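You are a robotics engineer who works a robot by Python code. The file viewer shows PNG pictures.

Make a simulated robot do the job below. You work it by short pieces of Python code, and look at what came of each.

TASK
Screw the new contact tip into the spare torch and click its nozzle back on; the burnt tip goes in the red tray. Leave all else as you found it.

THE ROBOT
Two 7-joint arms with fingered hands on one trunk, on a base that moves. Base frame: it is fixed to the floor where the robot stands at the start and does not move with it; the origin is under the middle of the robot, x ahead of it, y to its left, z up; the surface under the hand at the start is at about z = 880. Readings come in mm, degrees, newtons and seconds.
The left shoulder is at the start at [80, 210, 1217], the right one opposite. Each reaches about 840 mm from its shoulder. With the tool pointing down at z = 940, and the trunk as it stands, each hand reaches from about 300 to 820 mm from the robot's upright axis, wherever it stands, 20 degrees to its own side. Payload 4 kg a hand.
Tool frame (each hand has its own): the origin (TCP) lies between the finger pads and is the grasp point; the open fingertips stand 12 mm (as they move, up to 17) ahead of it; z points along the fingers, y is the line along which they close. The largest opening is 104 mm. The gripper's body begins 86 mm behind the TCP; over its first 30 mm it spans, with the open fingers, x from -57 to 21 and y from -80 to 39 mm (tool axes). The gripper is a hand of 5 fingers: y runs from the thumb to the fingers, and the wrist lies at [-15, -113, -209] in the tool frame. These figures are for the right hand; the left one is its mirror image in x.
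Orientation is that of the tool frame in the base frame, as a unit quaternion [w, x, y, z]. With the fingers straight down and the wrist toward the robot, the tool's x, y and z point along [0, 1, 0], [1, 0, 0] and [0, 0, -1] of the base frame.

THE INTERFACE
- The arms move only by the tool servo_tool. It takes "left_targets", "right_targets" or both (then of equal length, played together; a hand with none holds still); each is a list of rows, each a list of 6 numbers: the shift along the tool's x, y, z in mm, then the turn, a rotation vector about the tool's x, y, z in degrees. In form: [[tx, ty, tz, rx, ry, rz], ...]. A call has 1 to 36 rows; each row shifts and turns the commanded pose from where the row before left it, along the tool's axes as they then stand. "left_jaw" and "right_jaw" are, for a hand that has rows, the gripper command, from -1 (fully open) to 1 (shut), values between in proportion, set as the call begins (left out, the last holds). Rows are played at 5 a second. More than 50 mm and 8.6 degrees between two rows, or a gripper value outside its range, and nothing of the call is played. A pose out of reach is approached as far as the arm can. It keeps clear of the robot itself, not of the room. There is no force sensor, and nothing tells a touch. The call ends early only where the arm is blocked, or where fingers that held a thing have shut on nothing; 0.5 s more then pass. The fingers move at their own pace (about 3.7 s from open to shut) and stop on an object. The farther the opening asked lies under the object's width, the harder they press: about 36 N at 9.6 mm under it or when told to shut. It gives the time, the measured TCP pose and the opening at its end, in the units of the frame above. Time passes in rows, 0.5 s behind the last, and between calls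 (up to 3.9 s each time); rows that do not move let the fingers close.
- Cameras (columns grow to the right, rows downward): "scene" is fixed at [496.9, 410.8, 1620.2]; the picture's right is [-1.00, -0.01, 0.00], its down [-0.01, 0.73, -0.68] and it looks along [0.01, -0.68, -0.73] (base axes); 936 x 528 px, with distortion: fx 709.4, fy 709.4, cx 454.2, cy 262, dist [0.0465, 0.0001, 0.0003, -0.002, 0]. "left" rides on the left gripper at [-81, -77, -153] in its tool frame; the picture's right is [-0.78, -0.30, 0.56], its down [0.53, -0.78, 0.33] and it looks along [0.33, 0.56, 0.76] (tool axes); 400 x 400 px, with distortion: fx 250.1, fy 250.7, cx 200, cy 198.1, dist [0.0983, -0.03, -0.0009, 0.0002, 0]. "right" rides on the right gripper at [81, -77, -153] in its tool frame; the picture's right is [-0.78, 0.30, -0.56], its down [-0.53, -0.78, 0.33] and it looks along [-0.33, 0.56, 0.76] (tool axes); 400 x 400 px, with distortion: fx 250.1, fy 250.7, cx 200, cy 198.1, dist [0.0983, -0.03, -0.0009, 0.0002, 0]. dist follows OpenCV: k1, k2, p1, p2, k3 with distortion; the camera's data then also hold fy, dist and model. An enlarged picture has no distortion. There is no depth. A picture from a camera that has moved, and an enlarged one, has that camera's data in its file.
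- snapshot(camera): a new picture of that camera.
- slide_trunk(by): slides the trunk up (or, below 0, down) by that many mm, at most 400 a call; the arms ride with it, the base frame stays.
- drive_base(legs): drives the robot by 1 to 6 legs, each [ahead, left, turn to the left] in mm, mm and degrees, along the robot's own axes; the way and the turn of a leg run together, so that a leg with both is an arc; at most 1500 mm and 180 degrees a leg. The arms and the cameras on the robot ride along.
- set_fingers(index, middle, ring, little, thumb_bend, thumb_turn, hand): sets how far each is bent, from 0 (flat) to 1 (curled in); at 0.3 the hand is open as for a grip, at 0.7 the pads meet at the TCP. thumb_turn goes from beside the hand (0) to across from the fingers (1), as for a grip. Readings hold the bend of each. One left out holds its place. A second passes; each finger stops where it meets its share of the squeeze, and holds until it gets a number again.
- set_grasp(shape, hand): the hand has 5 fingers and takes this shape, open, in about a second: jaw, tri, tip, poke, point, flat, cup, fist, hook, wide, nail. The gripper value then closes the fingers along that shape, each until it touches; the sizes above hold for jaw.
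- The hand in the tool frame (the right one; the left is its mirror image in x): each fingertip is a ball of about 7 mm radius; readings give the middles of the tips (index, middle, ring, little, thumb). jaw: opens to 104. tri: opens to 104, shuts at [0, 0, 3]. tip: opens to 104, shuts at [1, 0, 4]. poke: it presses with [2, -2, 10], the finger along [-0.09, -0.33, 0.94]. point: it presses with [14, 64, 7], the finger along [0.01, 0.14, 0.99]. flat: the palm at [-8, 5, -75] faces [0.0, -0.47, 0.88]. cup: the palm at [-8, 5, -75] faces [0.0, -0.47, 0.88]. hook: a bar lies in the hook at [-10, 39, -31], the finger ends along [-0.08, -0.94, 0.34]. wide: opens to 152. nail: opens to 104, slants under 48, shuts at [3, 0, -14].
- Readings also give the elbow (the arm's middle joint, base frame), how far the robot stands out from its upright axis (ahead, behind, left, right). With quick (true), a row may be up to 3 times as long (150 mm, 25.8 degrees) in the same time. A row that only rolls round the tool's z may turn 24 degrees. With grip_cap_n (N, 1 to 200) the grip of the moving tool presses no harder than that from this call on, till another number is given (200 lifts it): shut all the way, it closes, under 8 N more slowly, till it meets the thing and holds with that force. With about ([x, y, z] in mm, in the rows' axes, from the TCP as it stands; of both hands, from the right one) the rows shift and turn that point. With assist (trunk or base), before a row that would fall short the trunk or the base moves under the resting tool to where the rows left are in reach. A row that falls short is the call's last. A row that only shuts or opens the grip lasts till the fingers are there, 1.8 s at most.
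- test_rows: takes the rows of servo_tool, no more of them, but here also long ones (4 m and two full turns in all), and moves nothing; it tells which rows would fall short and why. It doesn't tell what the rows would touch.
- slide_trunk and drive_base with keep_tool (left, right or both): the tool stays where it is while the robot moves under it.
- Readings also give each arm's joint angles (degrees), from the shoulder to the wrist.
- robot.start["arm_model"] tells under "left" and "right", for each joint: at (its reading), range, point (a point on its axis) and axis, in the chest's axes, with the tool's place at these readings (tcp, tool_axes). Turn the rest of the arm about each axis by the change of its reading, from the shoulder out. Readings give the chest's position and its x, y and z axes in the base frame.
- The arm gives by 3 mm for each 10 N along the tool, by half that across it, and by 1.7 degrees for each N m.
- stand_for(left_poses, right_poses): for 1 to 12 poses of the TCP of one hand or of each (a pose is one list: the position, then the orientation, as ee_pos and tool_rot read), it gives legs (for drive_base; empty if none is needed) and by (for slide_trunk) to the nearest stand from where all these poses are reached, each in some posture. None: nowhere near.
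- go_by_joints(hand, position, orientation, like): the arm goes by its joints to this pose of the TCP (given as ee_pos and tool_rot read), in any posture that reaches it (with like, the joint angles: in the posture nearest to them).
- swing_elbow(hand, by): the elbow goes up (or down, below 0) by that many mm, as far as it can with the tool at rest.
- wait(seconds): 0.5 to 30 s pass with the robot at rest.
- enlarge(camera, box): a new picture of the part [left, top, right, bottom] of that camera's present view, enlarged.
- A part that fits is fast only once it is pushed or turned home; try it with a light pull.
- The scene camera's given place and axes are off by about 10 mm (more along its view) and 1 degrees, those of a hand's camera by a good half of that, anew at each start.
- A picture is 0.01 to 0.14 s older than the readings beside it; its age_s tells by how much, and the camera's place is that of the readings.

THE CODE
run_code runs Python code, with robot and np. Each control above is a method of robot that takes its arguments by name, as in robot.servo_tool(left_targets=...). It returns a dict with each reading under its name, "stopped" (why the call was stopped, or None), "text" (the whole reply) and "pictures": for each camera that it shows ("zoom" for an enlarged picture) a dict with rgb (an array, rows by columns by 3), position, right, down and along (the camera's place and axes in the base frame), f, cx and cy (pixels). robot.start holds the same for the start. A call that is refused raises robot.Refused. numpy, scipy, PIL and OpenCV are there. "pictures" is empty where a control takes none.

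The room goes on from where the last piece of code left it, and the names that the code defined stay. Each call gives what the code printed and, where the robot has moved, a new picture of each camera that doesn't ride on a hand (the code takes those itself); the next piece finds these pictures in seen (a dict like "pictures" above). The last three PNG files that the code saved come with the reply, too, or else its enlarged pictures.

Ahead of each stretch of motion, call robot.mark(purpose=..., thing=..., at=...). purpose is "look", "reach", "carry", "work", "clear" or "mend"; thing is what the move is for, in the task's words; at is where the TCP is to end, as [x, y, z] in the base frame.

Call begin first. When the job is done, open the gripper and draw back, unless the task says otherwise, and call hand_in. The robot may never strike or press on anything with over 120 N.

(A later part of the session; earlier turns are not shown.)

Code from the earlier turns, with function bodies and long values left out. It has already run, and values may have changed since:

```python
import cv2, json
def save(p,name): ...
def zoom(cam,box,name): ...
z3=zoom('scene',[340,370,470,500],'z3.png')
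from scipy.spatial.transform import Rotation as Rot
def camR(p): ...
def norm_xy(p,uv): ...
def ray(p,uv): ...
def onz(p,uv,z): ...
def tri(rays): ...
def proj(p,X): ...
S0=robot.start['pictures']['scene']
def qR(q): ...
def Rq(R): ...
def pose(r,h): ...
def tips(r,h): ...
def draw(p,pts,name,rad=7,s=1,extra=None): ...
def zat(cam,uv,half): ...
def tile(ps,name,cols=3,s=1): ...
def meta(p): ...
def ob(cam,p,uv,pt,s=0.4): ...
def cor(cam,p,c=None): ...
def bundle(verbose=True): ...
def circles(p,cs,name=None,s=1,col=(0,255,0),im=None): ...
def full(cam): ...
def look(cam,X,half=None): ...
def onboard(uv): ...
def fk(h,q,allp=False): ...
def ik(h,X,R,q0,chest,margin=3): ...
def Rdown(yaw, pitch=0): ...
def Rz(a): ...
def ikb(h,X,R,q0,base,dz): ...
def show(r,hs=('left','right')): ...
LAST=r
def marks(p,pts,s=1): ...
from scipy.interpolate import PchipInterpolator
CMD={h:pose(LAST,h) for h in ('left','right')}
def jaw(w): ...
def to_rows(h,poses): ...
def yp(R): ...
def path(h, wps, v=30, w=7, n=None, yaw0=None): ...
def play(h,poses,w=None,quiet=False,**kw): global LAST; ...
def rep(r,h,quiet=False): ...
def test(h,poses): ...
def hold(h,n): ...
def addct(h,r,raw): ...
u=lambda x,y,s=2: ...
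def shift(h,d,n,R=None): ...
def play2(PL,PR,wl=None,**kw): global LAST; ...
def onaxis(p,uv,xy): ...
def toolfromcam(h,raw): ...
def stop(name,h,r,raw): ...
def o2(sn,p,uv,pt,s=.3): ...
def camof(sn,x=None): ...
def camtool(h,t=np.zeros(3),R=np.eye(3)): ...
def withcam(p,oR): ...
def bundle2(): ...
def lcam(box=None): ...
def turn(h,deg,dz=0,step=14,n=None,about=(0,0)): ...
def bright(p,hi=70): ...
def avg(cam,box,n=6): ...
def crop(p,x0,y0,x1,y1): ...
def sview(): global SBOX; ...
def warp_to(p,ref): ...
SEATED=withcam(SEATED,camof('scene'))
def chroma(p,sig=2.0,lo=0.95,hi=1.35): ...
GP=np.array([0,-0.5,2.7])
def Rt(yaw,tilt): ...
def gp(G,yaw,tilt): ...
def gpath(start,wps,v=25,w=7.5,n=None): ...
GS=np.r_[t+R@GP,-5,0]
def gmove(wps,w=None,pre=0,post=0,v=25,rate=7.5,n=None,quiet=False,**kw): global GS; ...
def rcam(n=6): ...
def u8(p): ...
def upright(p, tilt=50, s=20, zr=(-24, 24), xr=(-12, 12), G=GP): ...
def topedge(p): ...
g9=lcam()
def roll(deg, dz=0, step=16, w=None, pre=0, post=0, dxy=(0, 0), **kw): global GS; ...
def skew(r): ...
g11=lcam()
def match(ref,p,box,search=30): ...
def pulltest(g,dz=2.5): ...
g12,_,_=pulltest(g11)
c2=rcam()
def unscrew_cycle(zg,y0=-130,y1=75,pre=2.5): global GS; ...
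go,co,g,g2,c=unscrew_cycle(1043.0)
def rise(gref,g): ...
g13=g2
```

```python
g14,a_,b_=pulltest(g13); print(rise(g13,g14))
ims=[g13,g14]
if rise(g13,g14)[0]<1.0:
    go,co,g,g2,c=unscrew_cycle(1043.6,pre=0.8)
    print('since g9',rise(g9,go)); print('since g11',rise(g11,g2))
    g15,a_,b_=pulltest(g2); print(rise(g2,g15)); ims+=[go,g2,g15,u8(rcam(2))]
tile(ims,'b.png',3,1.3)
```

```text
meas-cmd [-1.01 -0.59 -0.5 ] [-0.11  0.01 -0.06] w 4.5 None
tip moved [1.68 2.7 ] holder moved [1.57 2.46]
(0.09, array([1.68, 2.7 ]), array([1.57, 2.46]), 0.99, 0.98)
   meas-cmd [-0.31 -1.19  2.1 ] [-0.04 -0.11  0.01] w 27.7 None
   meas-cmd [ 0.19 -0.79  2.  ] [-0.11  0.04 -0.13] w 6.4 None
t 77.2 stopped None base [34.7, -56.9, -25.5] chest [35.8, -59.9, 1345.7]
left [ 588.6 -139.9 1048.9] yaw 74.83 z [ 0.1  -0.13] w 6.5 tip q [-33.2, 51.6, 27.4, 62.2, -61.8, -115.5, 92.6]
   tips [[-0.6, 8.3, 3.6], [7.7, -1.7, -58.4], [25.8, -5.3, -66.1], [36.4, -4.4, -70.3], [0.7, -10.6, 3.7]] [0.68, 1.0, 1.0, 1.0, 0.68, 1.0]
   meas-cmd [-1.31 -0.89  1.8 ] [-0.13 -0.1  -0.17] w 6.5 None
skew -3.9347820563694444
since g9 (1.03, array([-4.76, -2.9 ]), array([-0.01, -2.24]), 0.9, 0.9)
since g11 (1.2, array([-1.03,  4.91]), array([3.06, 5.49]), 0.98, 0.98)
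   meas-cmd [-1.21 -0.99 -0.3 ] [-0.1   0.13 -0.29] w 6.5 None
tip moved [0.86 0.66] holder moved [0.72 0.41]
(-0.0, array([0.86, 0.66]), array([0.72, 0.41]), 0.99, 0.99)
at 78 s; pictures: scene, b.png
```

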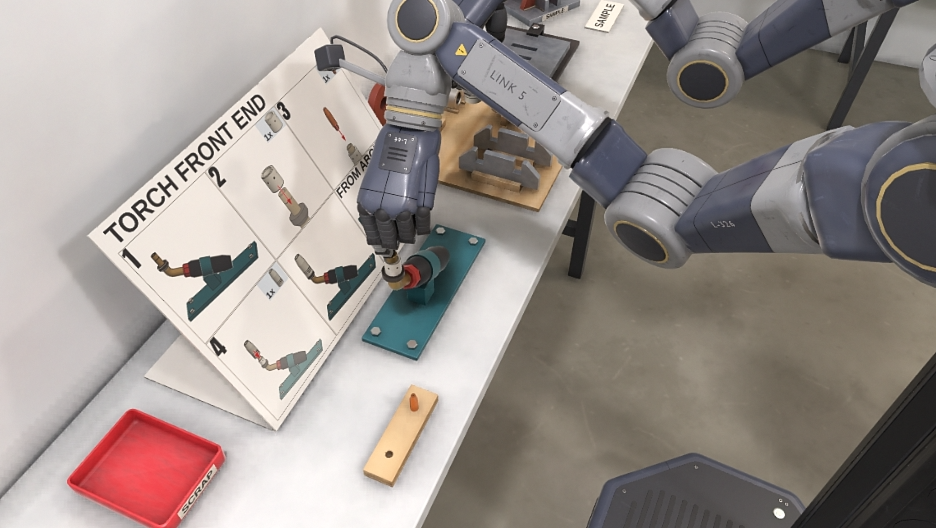

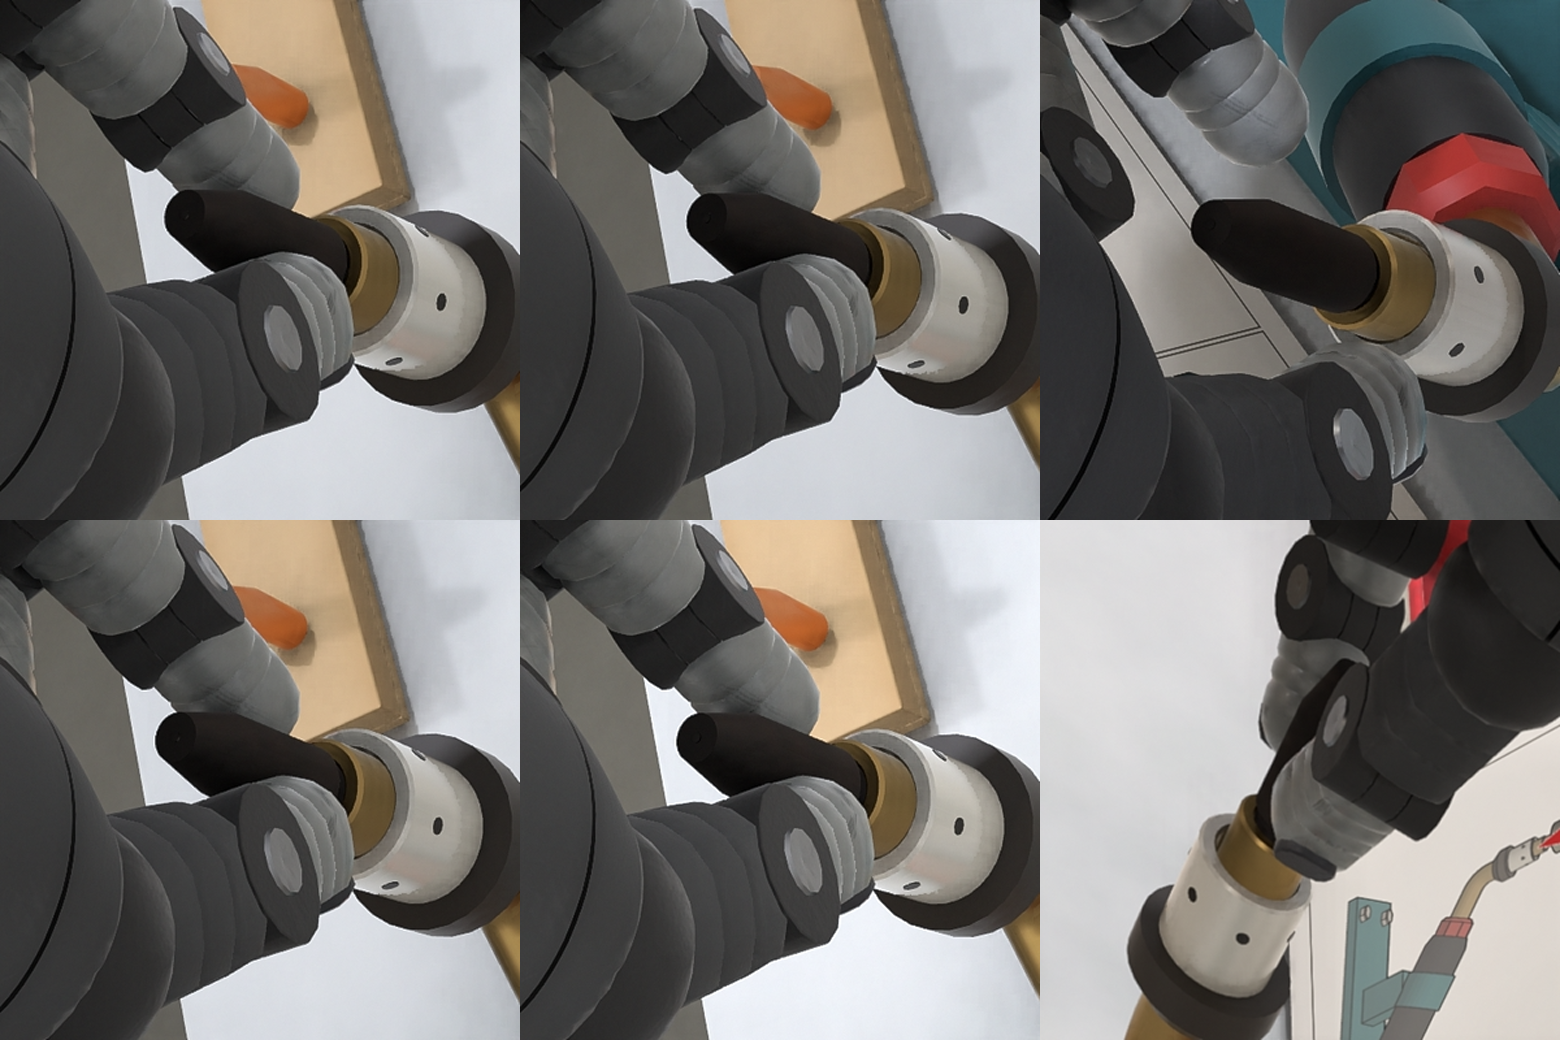

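```python
ims=[]; zg=1043.6
for i in range(3):
    zg+=0.7
    go,co,g,g2,c=unscrew_cycle(zg,pre=0.5)
    rs=rise(g11,g2); print('since g9',rise(g9,go)); print('since g11',rs)
    if abs(skew(LAST))>20 or rs[3]<0.85: ims+=[go,g2,u8(c)]; break
    g15,a_,b_=pulltest(g2); print(rise(g2,g15)); ims+=[go,g2,g15]
    if rise(g2,g15)[0]>0.7: print('FREE'); break
tile(ims,'b.png',3,1.1); tile([u8(rcam(2))],'c.png',1,2)
```

```text
meas-cmd [-0.71 -2.19  2.5 ] [-0.11  0.04 -0.24] w 26.5 None
   meas-cmd [-0.91 -1.89  1.9 ] [-0.07  0.15 -0.13] w 5.7 None
t 86.5 stopped None base [34.7, -56.9, -25.5] chest [37.5, -58.5, 1344.3]
left [ 588.4 -138.7 1050.4] yaw 75.18 z [ 0.23 -0.03] w 4.9 tip q [-33.0, 51.6, 27.1, 62.3, -61.6, -115.9, 92.7]
   tips [[-0.8, 8.4, 4.0], [8.3, -2.2, -58.0], [24.9, -3.5, -65.7], [37.1, -5.0, -71.0], [0.7, -11.4, 2.5]] [0.68, 1.0, 1.0, 1.0, 0.67, 1.0]
   meas-cmd [-1.51  0.31  2.9 ] [-0.03 -0.23  0.18] w 4.9 None
skew -4.332313983188515
since g9 (2.04, array([ 2.99, -0.75]), array([9.16, 1.68]), 0.92, 0.9)
since g11 (2.1, array([ 0.93, 11.24]), array([ 7.44, 11.99]), 0.97, 0.98)
   meas-cmd [-1.31  0.31  0.4 ] [0.   0.   0.18] w 4.7 None
tip moved [ 3.75 -1.39] holder moved [ 4.13 -2.01]
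(0.21, array([ 3.75, -1.39]), array([ 4.13, -2.01]), 0.91, 0.99)
   meas-cmd [-1.51 -1.19  2.  ] [-0.07  0.15 -0.5 ] w 27.8 None
   meas-cmd [-1.51 -0.89  2.1 ] [-0.19 -0.18 -0.24] w 6.6 None
t 96.1 stopped None base [34.7, -56.9, -25.5] chest [37.2, -58.5, 1345.0]
left [ 588.7 -140.6 1049.7] yaw 75.07 z [ 0.18 -0.37] w 5.5 tip q [-33.5, 51.8, 27.8, 62.4, -62.1, -115.6, 92.6]
   tips [[-1.4, 9.4, 4.0], [9.2, -1.4, -58.7], [25.4, -4.1, -64.6], [36.7, -4.9, -69.4], [0.3, -9.6, 2.8]] [0.67, 1.0, 1.0, 1.0, 0.67, 1.0]
   meas-cmd [-1.21 -1.59  1.5 ] [-0.37 -0.18  0.07] w 5.5 None
skew -5.112849779882466
since g9 (2.62, array([ 0.45, -3.06]), array([ 9.35, -0.35]), 0.92, 0.9)
since g11 (2.31, array([-0.39,  5.78]), array([7.15, 7.72]), 0.97, 0.99)
   meas-cmd [-1.41 -0.39  0.6 ] [-0.01 -0.11  0.41] w 5.2 None
tip moved [3.8  0.03] holder moved [3.71 0.24]
(0.2, array([3.8 , 0.03]), array([3.71, 0.24]), 0.95, 0.99)
   meas-cmd [-0.91  0.21  2.6 ] [-0.32  0.12 -0.24] w 28.1 None
   meas-cmd [-0.91 -0.19  0.5 ] [-0.43  0.16 -0.24] w 4.2 None
t 105.8 stopped None base [34.7, -56.9, -25.5] chest [36.6, -57.7, 1344.8]
left [ 588.6 -138.2 1051.1] yaw 75.18 z [ 0.34 -0.04] w 3.1 tip q [-33.1, 51.8, 27.0, 62.2, -61.8, -116.0, 92.8]
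   tips [[-2.8, 7.9, 5.3], [7.8, -1.9, -58.5], [24.7, -4.5, -64.6], [36.9, -6.0, -70.2], [-0.6, -11.3, 2.2]] [0.67, 1.0, 1.0, 1.0, 0.67, 1.0]
   meas-cmd [-1.31  0.81  2.2 ] [-0.04 -0.34  0.18] w 3.1 None
skew -6.536633648797065
since g9 (2.93, array([ -3.4 , -11.23]), array([ 7.01, -5.75]), 0.9, 0.91)
since g11 (3.25, array([3.32, 7.34]), array([12.68, 11.45]), 0.95, 0.97)
   meas-cmd [-1.21  0.81  0.2 ] [-0.13 -0.1   0.3 ] w 3.2 None
tip moved [0.93 1.51] holder moved [1.1  0.86]
(0.06, array([0.93, 1.51]), array([1.1 , 0.86]), 0.98, 0.99)
at 106 s; pictures: scene, b.png, c.png
```

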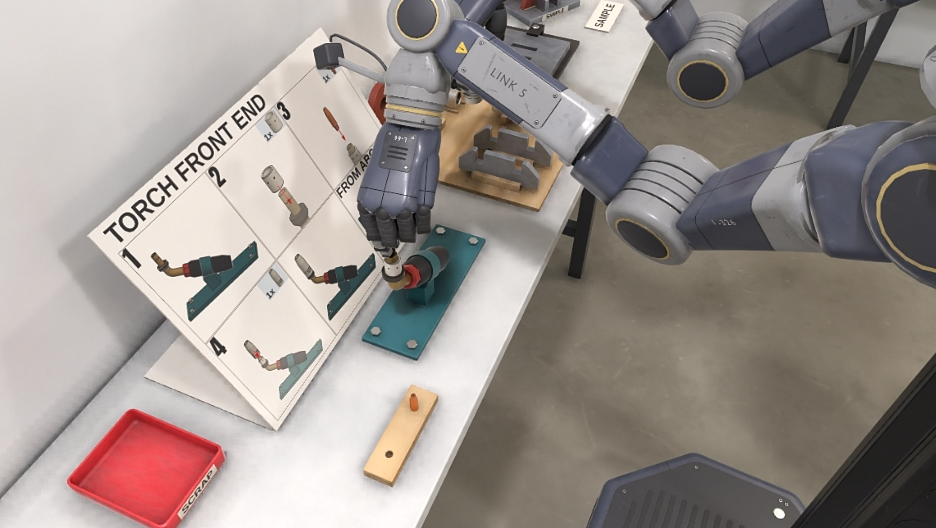

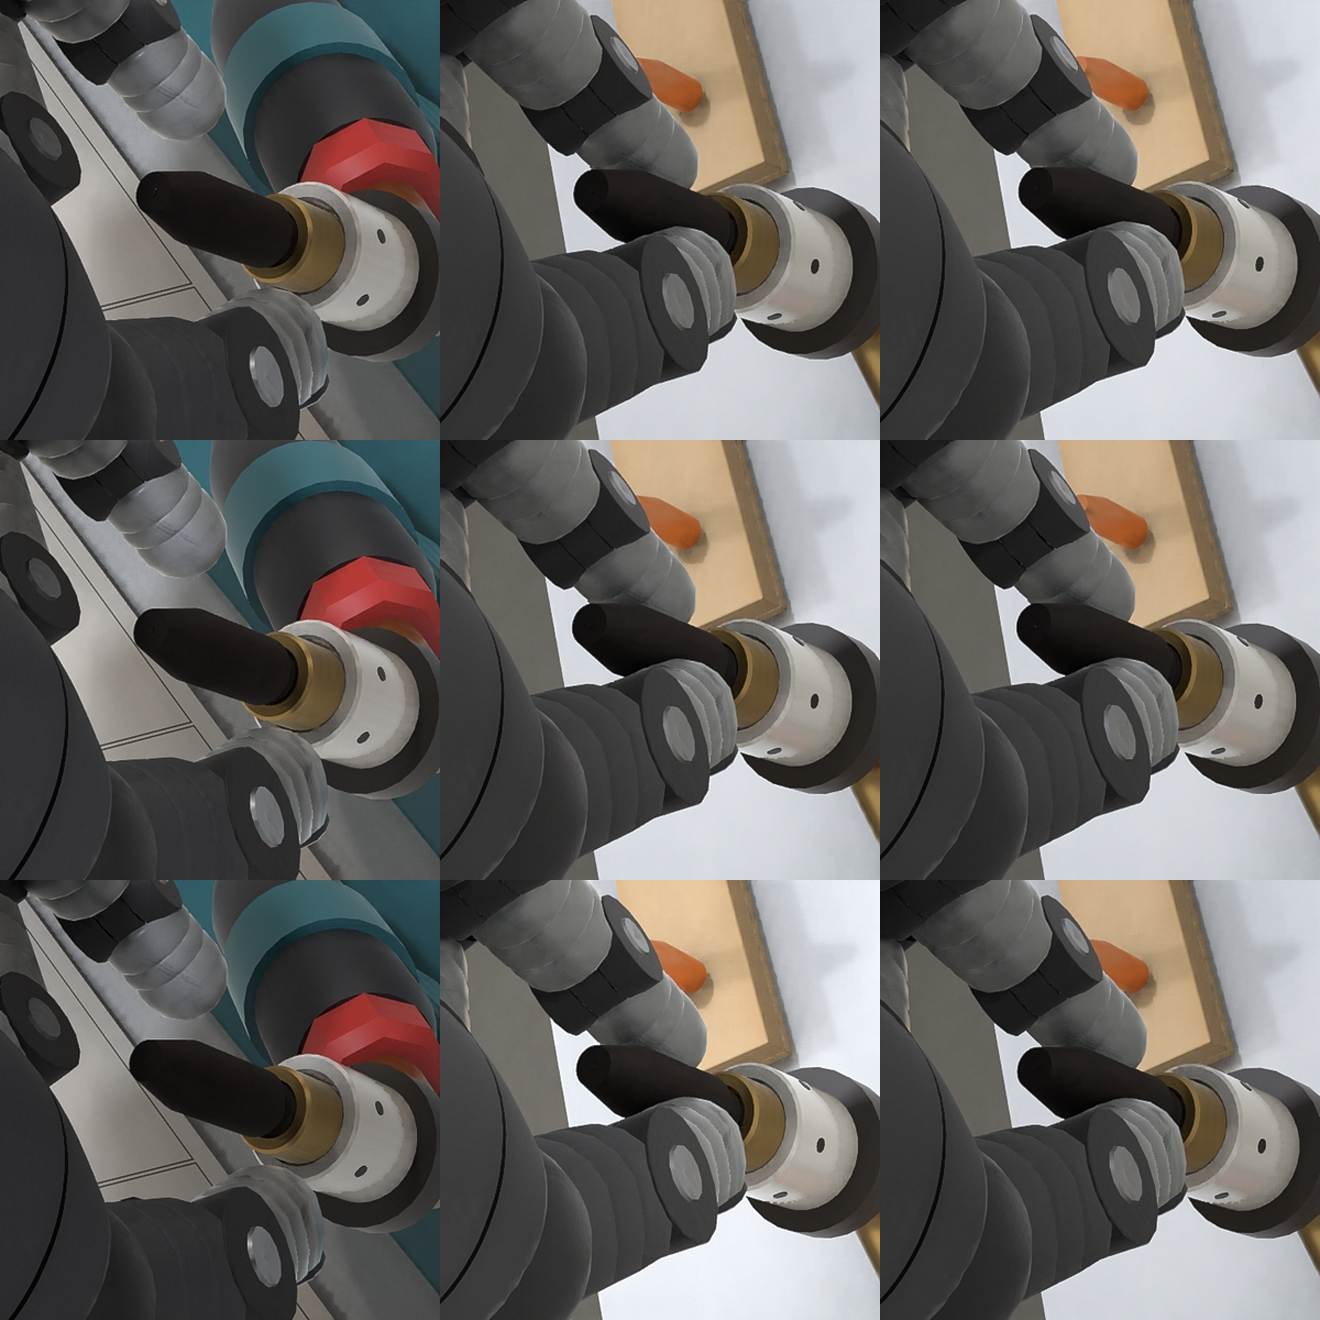

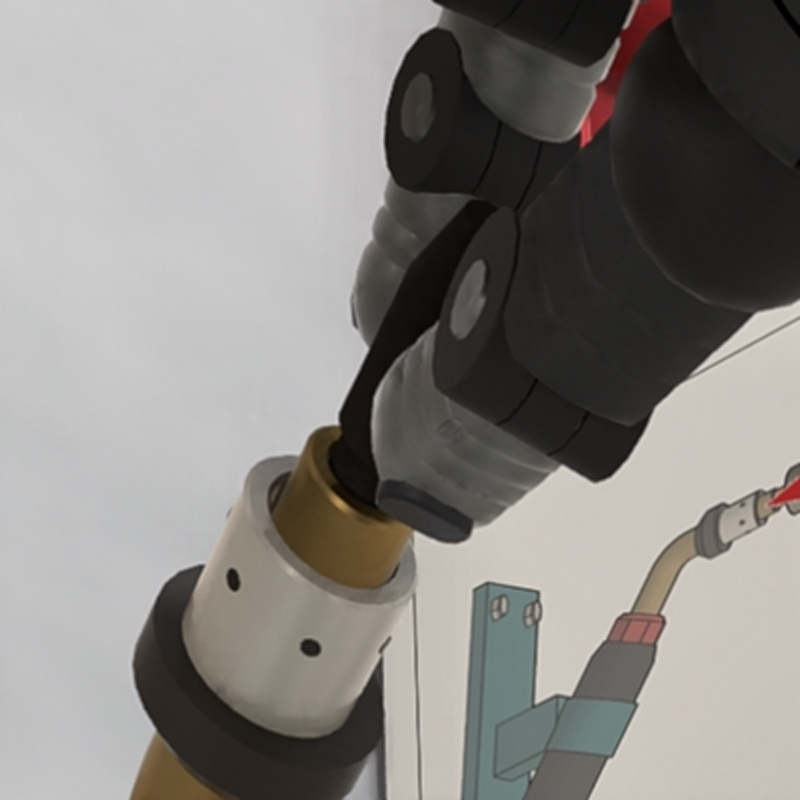

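```python
ims=[]
for i in range(3):
    zg+=0.6
    go,co,g,g2,c=unscrew_cycle(zg,pre=0.5)
    rs=rise(g11,g2); print('since g9',rise(g9,go)); print('since g11',rs)
    if abs(skew(LAST))>20 or rs[3]<0.85: ims+=[go,g2,u8(c)]; break
    g15,a_,b_=pulltest(g2); print(rise(g2,g15)); ims+=[go,g2,g15]
    if rise(g2,g15)[0]>0.7: print('FREE'); break
tile(ims,'b.png',3,1.1); tile([u8(rcam(2))],'c.png',1,2)
```

```text
meas-cmd [-0.91  0.51  2.2 ] [-0.11  0.04 -0.35] w 27.7 None
   meas-cmd [-1.21 -0.19  2.4 ] [-0.32  0.12 -0.13] w 8.5 None
t 115.3 stopped None base [34.7, -56.9, -25.5] chest [37.6, -58.3, 1345.8]
left [ 589.3 -138.9 1051.9] yaw 75.18 z [ 0.08 -0.24] w 7.6 tip q [-33.2, 51.9, 27.3, 62.2, -61.9, -115.9, 92.6]
   tips [[-1.0, 8.7, 4.6], [7.7, -2.7, -58.5], [24.9, -3.5, -65.8], [37.3, -4.9, -69.5], [-1.7, -11.3, 2.1]] [0.68, 1.0, 1.0, 1.0, 0.67, 1.0]
   meas-cmd [-0.61  0.11  2.4 ] [-0.24 -0.08  0.18] w 7.6 None
skew 2.004534032105904
since g9 (3.68, array([-4.92, -2.93]), array([8.2 , 1.89]), 0.89, 0.91)
since g11 (4.34, array([-7.96,  8.44]), array([9.03, 8.9 ]), 0.94, 0.99)
   meas-cmd [0.69 0.51 1.3 ] [-0.24 -0.08 -0.06] w 8.0 None
tip moved [3.77 6.43] holder moved [6.79 5.78]
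(1.07, array([3.77, 6.43]), array([6.79, 5.78]), 0.95, 0.98)
FREE
at 117 s; pictures: scene, b.png, c.png
```

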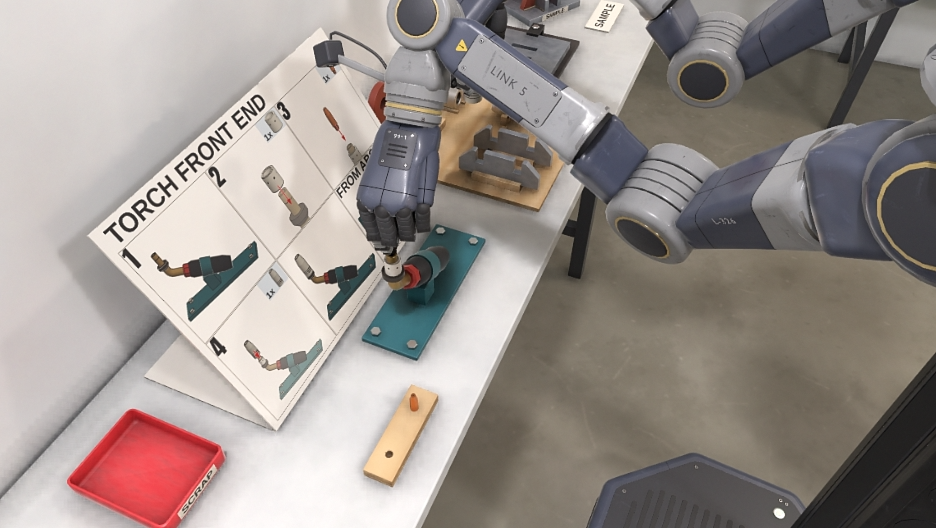

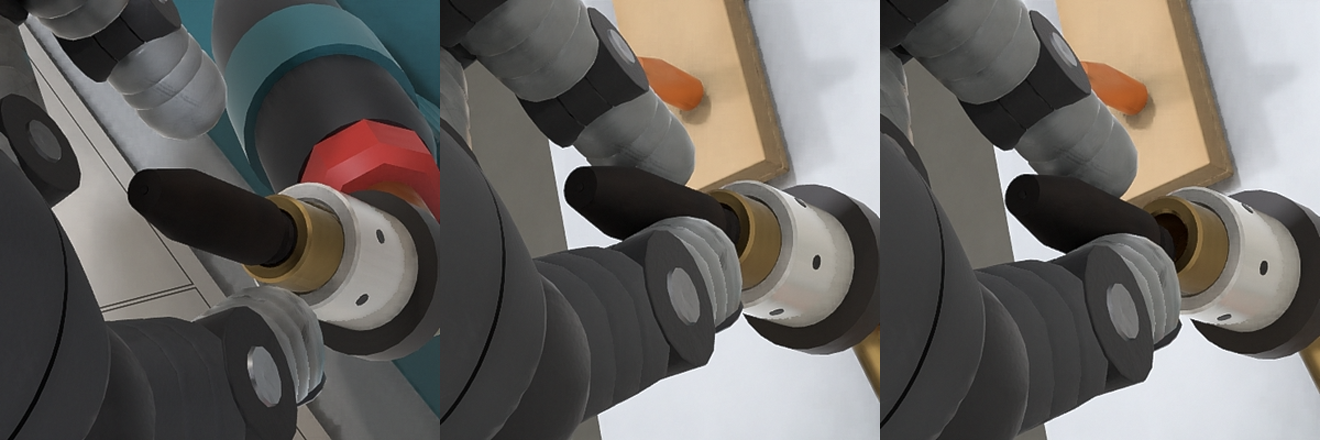

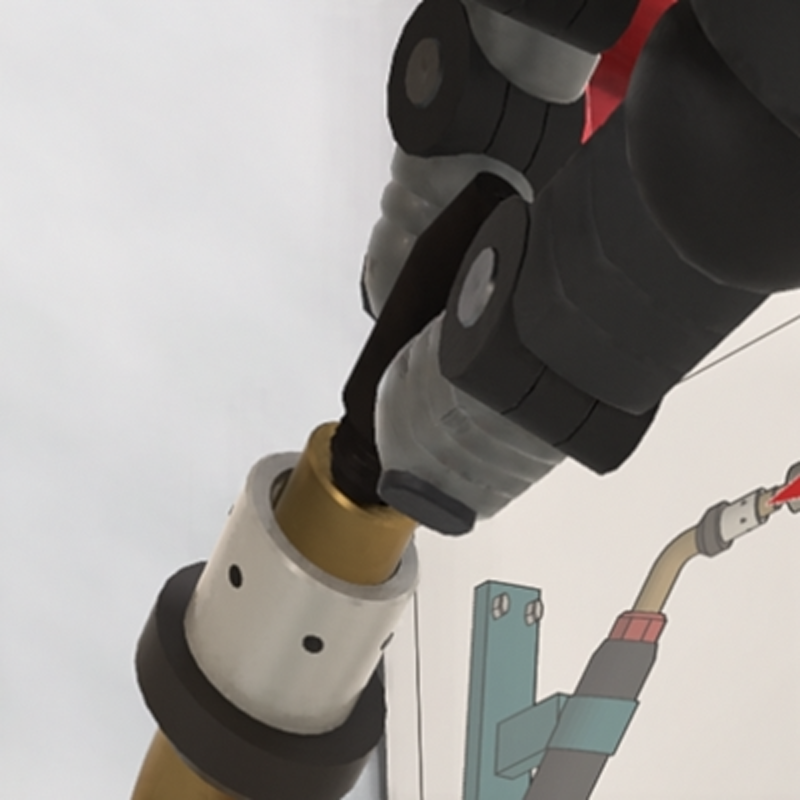

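```python
S=cor('scene',S0)
TR=np.array([onz(S,uv,902) for uv in [(132,409),(222,445),(168,528),(68,483)]]); print(TR,TR.mean(0))
robot.mark(purpose='carry',thing='burnt tip to the red tray',at=[843,61,909])
t,R=CMD['left']
P=path('left',[[t[0],t[1],1072,75,0],[640,-25,1080,38,4],[775,70,1005,-8,16],[844,62,908,-15,20]],v=26,w=7)
print(len(P)); tx=test('left',P); print(tx)
print(np.array([p[0] for p in P[:5]]))
if tx.startswith('every'):
    r=play('left',P)
    a=look('scene',[843,61,895],70); b=lcam([130,170,280,320]); c=warp_to(sview(),SEATED)
    save(a,'a.png'); tile([b,u8(rcam(2))],'b.png',2,1.8); save(c,'c.png')
```

```text
[[885.   -12.9  902.  ]
 [771.67  31.53 902.  ]
 [803.44 123.44 902.  ]
 [922.22  75.91 902.  ]] [845.58  54.5  902.  ]
21
every row is in reach
left fingertips at the last pose, as now bent (base frame): [[851.0, 57.0, 908.0], [823.0, 74.0, 961.0], [824.0, 92.0, 967.0], [824.0, 103.0, 972.0], [833.0, 63.0, 902.0]]
[[ 589.91 -139.01 1060.34]
 [ 591.26 -135.03 1074.29]
 [ 599.16 -112.88 1077.22]
 [ 607.44  -91.23 1078.52]
 [ 616.16  -70.15 1079.3 ]]
t 121.3 stopped None base [34.7, -56.9, -25.5] chest [37.3, -57.9, 1344.6]
left [844.   61.7 908.8] yaw -15.27 z [18.8  -5.09] w 5.4 tip q [15.4, 43.5, 36.0, 38.8, 21.9, -32.3, -57.3]
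   tips [[-1.0, 9.7, 3.7], [7.7, -1.6, -57.5], [24.5, -4.4, -64.2], [37.8, -5.8, -70.7], [-0.8, -11.6, 3.4]] [0.67, 1.0, 1.0, 1.0, 0.67, 1.0]
   meas-cmd [ 0.  -0.3  0.8] [ 0.06  0.11 -0.25] w 5.4 None
at 121 s; pictures: scene, a.png, b.png, c.png
```

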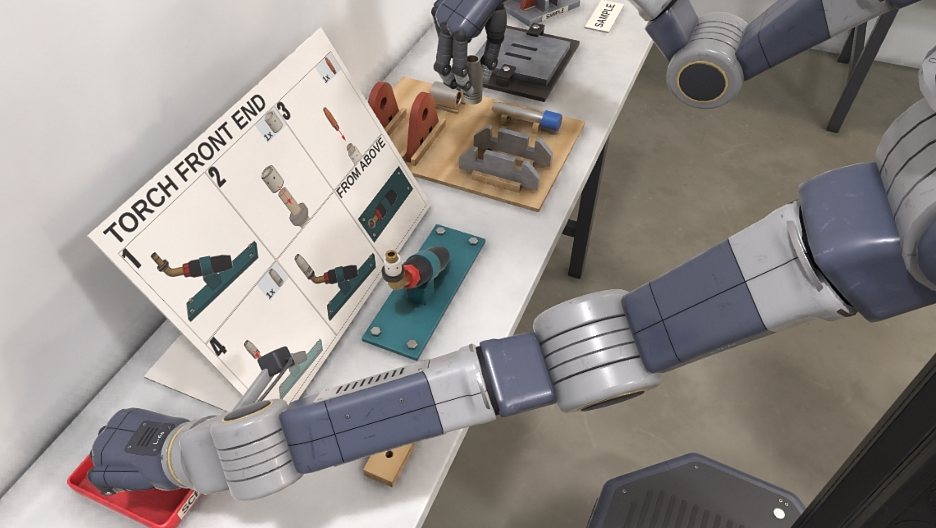

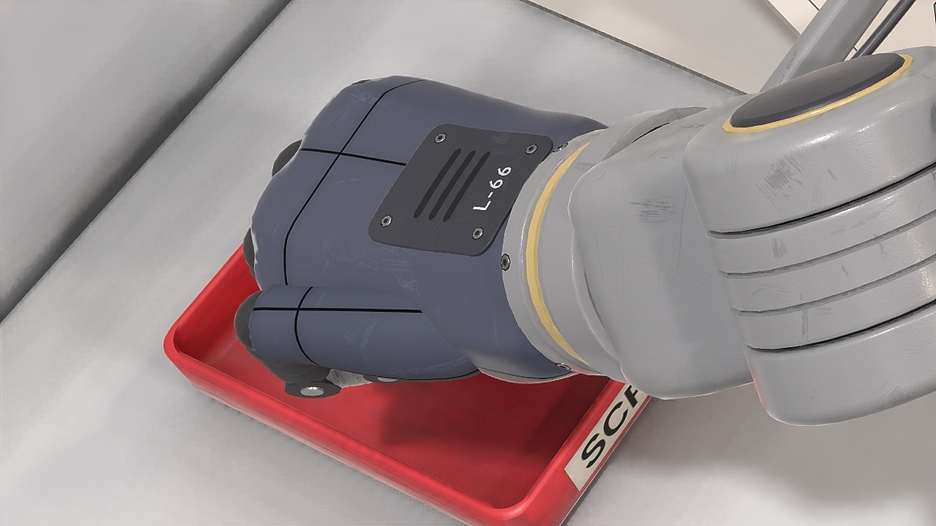

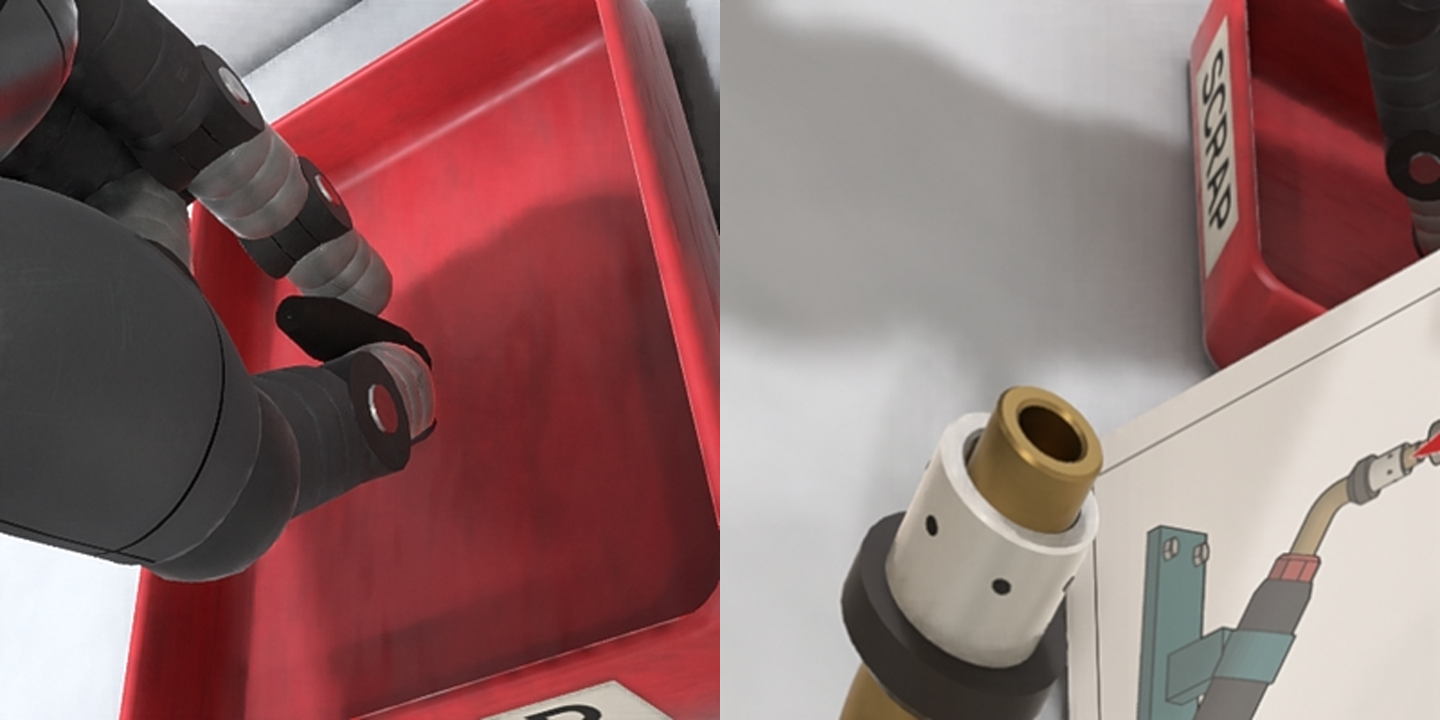

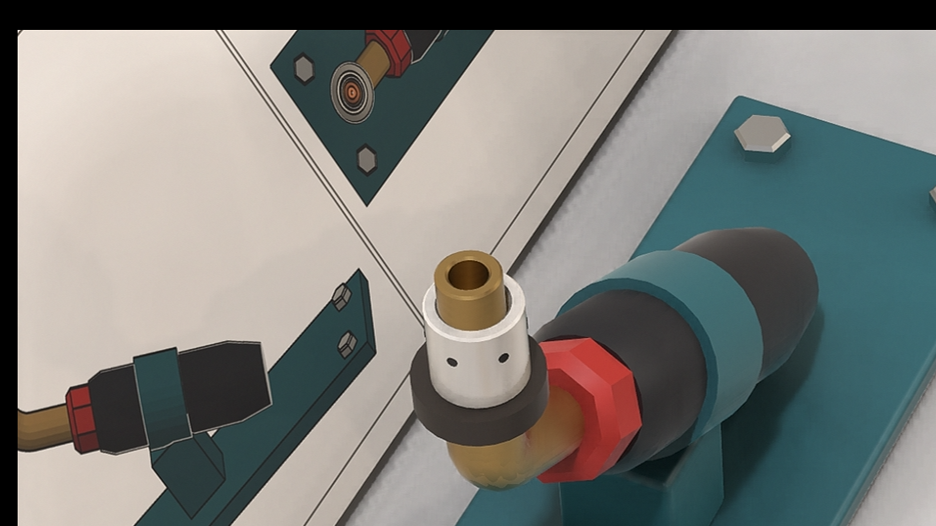

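```python
HOLE_S=c; HOLE_R=rcam(4)
z3c=cor('scene',z3); NB=onz(z3c,(505,155.5),893.2); NTop=onaxis(z3c,(500.5,103.5),NB[:2]); print(NB,NTop)
def R6(g): return Rdown(g[3],g[5])@Rot.from_euler('y',g[4],degrees=True).as_matrix()
def gp6(g):
    R=R6(g); return (np.array(g[:3],float)-R@GP,R)
def gpath6(start,wps,v=25,w=7.5,n=None):
    W=np.array([start]+[np.r_[x,[0]*(6-len(x))] for x in wps],float)
    cost=lambda D: np.maximum(np.linalg.norm(D[:,:3],axis=1)/v,np.linalg.norm(D[:,3:],axis=1)/w)
    s=np.r_[0,np.cumsum(cost(np.diff(W,axis=0))+1e-6)]
    F=PchipInterpolator(s,W)(np.linspace(0,s[-1],600)); s2=np.r_[0,np.cumsum(cost(np.diff(F,axis=0))+1e-9)]
    n=n or int(np.ceil(s2[-1]+2))
    wt=np.minimum(np.minimum(np.arange(1,n+1),np.arange(n,0,-1))/3,1); uu=np.cumsum(wt)/wt.sum()*s2[-1]
    return np.array([np.interp(uu,s2,F[:,k]) for k in range(6)]).T
def gmove(wps,w=None,pre=0,post=0,v=25,rate=7.5,n=None,quiet=False,dry=False,**kw):
    global GS
    GS=np.r_[GS,[0]*(6-len(GS))]
    G=gpath6(GS,wps,v,rate,n) if len(wps) else np.zeros((0,6))
    G=np.array([GS]*pre+list(G)); G=np.array(list(G)+[G[-1]]*post)
    P=[gp6(g) for g in G]
    for i in range(pre): P[i]=CMD['left']
    tx=test('left',P)
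    if dry: print(len(P),tx); return G
    if not tx.startswith('every row'): print(tx); raise Exception('not in reach')
    r=play('left',P,w=w,quiet=quiet,**kw); GS=G[-1].copy(); return r
t,R=CMD['left']; GS=np.r_[t+R@GP,-15,0,20]
OFF=np.array([-1.0,-0.8,1.9])
GN=np.r_[NB[:2],893.2+11.5]-OFF
WP=[[828,66,945,-15,0,20],[720,55,985,-25,20,12],[585,-10,975,-47,47,1],[GN[0],GN[1],935,-50,50,0],[*GN,-50,50,0]]
G=gmove(WP,dry=True)
r=gmove([GS+[0,0,-2,0,0,0]],n=1,quiet=True)
robot.mark(purpose='clear',thing='burnt tip: let it go in the red tray',at=[844,62,907])
r=play('left',hold('left',1),w=28)
b=lcam([130,170,280,320]); tile([b],'b.png',1,2)
```

```text
[562.2  -22.25 893.2 ] (array([562.2 , -22.25, 921.26]), [0.0, 0.0])
18 every row is in reach
left fingertips at the last pose, as now bent (base frame): [[568.0, -30.0, 903.0], [529.0, -48.0, 950.0], [532.0, -43.0, 967.0], [534.0, -38.0, 980.0], [554.0, -14.0, 904.0]]
   meas-cmd [-0.2 -1.7  0.8] [-0.04  0.03 -0.2 ] w 5.7 None
t 124.2 stopped None base [34.7, -56.9, -25.5] chest [37.2, -58.0, 1344.6]
left [843.9  60.1 906.8] yaw -15.18 z [18.88 -5.18] w 26.7 tip q [15.1, 43.2, 36.0, 39.0, 22.1, -32.1, -57.3]
   tips [[0.6, 20.6, 4.2], [8.6, -5.0, -48.8], [24.9, -6.3, -57.4], [36.2, -8.0, -61.8], [0.0, -21.7, 3.8]] [0.58, 0.94, 0.96, 0.96, 0.59, 1.0]
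   meas-cmd [-0.1 -1.9  0.8] [-0.04  0.03 -0.2 ] w 26.7 None
at 124 s; pictures: scene, b.png
```

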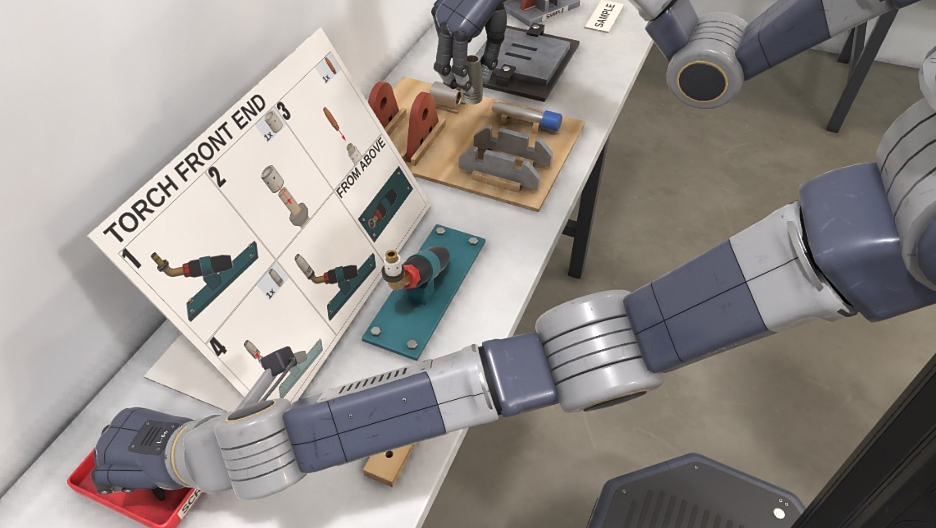

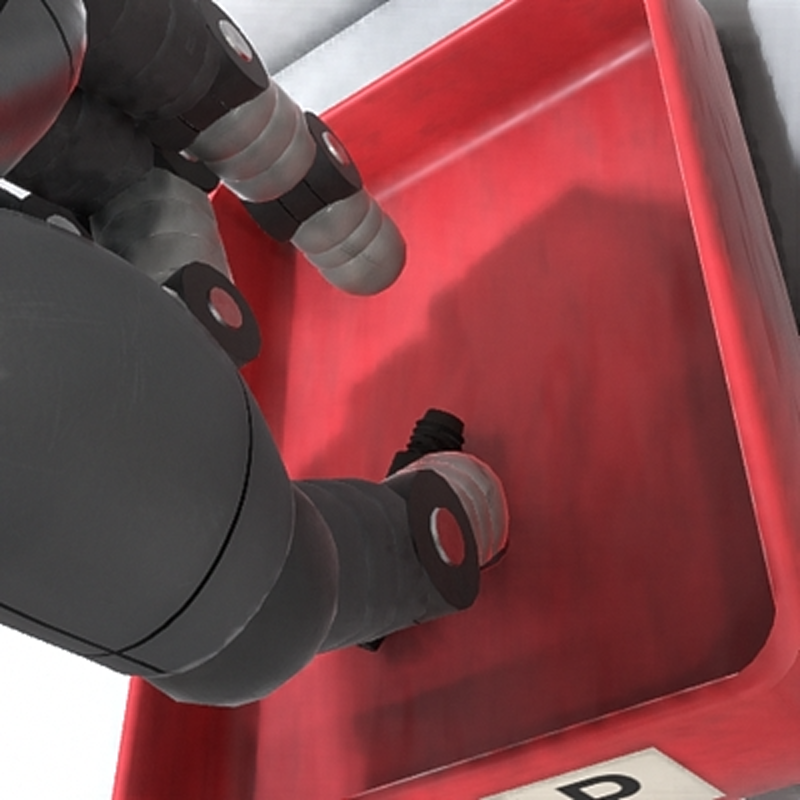

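```python
HP={'cam':[-81,-77,-153],'wrist':[15,-113,-209],'kn':[-6,45,-30],'mcp':[-15,25,-70],'lit':[50,30,-40],'palm':[-24,-50,-110]}
TOR=np.vstack([np.linspace([589,-140,1033],[589,-140,985],6),np.linspace([589,-140,985],[545,-245,925],10)])
G=gmove(WP,dry=True)
for k,v in HP.items():
    X=np.array([gp6(g)[0]+gp6(g)[1]@v for g in G]); print(k,np.linalg.norm(X[:,None]-TOR,axis=2).min().round(),X[:,2].min().round())
robot.mark(purpose='reach',thing='new contact tip',at=[562,-22,906])
r=gmove(WP); print(r['left_elbow'])
n0=lcam(); a=look('scene',NB+[0,0,12])
tile([upright(n0,s=16)],'b.png',1); draw(a,tips(r,'left'),'a.png')
c=look('right',NB+[0,0,12]); draw(c,tips(r,'left'),'c.png',s=2)
```

```text
18 every row is in reach
left fingertips at the last pose, as now bent (base frame): [[576.0, -38.0, 903.0], [533.0, -41.0, 944.0], [536.0, -37.0, 962.0], [537.0, -33.0, 973.0], [548.0, -6.0, 904.0]]
cam 126.0 941.0
wrist 225.0 1050.0
kn 71.0 919.0
mcp 77.0 938.0
lit 95.0 962.0
palm 136.0 957.0
t 128.9 stopped None base [34.7, -56.9, -25.5] chest [35.8, -57.7, 1344.8]
left [559.9 -23.1 906.9] yaw -50.12 z [33.72 27.97] w 26.8 tip q [-26.3, -12.5, 11.9, 97.4, -45.2, -41.9, -3.8]
   tips [[0.6, 20.6, 4.2], [8.8, -4.2, -47.2], [25.4, -6.8, -55.2], [36.2, -8.0, -61.8], [0.0, -21.7, 3.8]] [0.58, 0.93, 0.95, 0.96, 0.59, 1.0]
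   meas-cmd [-2.04  0.06  2.36] [-0.26 -0.06 -0.12] w 26.8 None
[138.9, 161.8, 1056.8]
at 129 s; pictures: scene, b.png, a.png, c.png
```

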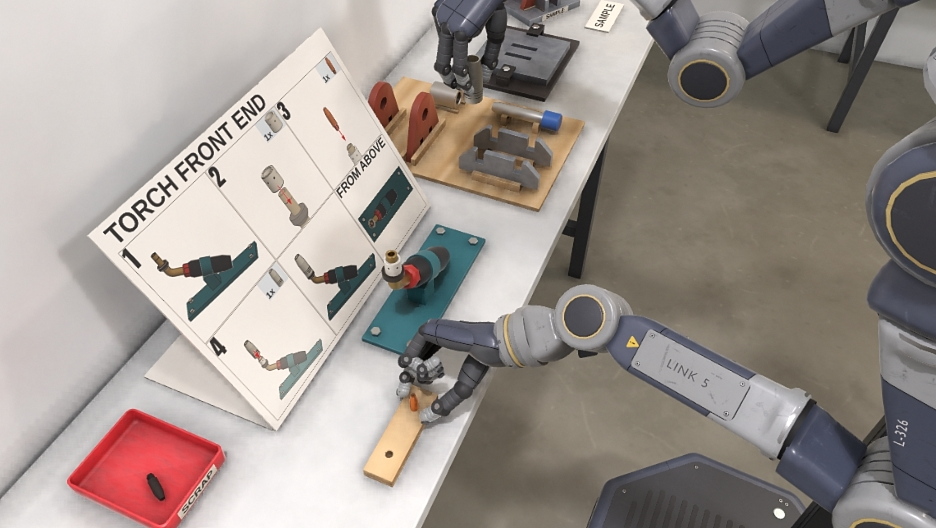

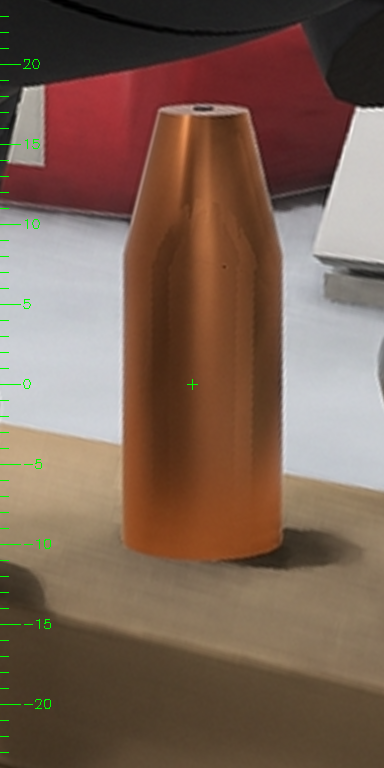

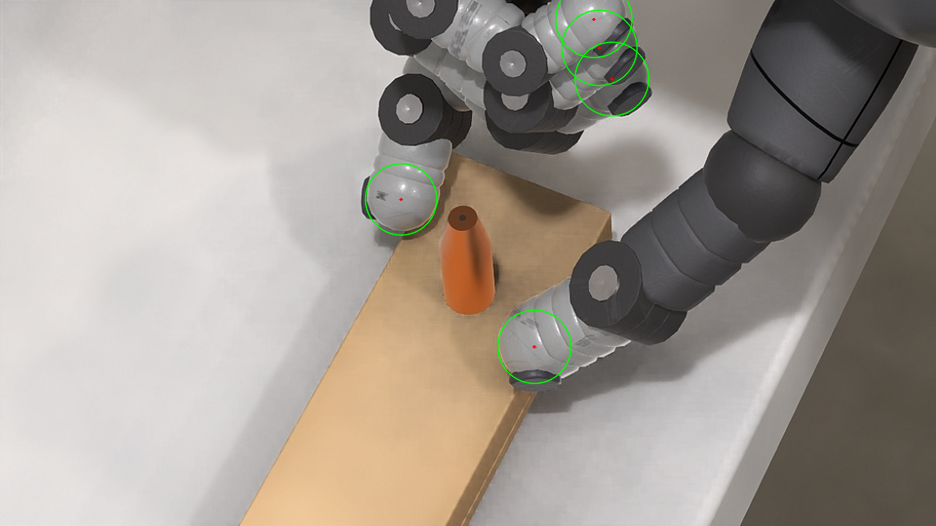

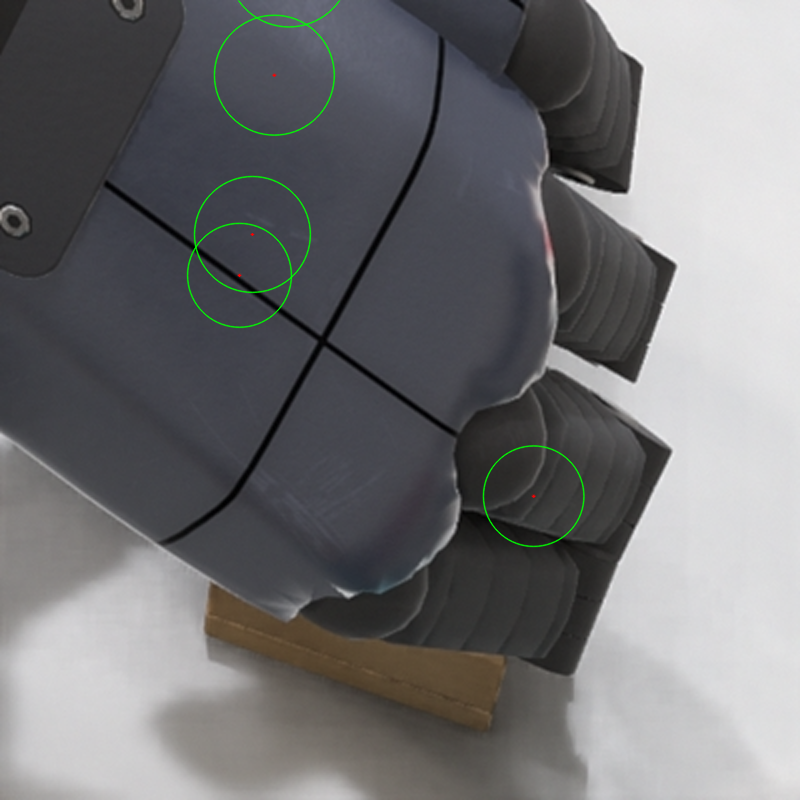

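```python
r=gmove([GS+[1.3,-0.3,0.8,0,0,0]],w=0,n=1,post=5,grip_cap_n=10)
n1=lcam(); a1=look('scene',NB+[0,0,12])
robot.mark(purpose='carry',thing='new contact tip to the torch',at=[589,-139.5,1060])
if abs(skew(r))<15 and r['left_width']<11:
    r=gmove([GS+[0,0,22,0,0,0]],n=5)
n2=lcam(); a2=look('scene',NB+[0,0,12])
tile([upright(p,s=16) for p in (n0,n1,n2)],'b.png',3); tile([crop(p,340,80,640,400) for p in (a1,a2)],'a.png',2,2.4)
```

```text
t 130.5 stopped None base [34.7, -57.0, -25.5] chest [35.4, -59.1, 1345.4]
left [562.4 -24.9 906.3] yaw -50.09 z [33.8  27.92] w 0.1 tip q [-26.3, -12.2, 11.9, 97.4, -45.1, -41.8, -4.0]
   tips [[-1.8, 4.9, 4.8], [9.0, -3.3, -51.1], [25.3, -6.7, -58.2], [36.6, -8.4, -65.0], [0.0, -13.6, 3.5]] [0.66, 0.96, 0.97, 0.98, 0.66, 1.0]
   meas-cmd [-0.84 -1.44  0.96] [-0.37 -0.21 -0.09] w 0.1 None
t 132.2 stopped None base [34.7, -56.9, -25.5] chest [34.9, -57.8, 1345.4]
left [560.8 -23.5 928.9] yaw -49.98 z [33.64 28.09] w 0.1 tip q [-26.3, -12.3, 12.2, 101.6, -41.8, -44.9, -8.5]
   tips [[-2.2, 3.6, 5.0], [9.2, -2.4, -57.9], [25.6, -5.2, -65.7], [36.8, -6.0, -71.2], [0.2, -14.8, 2.7]] [0.67, 1.0, 1.0, 1.0, 0.65, 1.0]
   meas-cmd [-2.44 -0.04  1.56] [-0.21 -0.04  0.02] w 0.1 None
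at 132 s; pictures: scene, b.png, a.png
```

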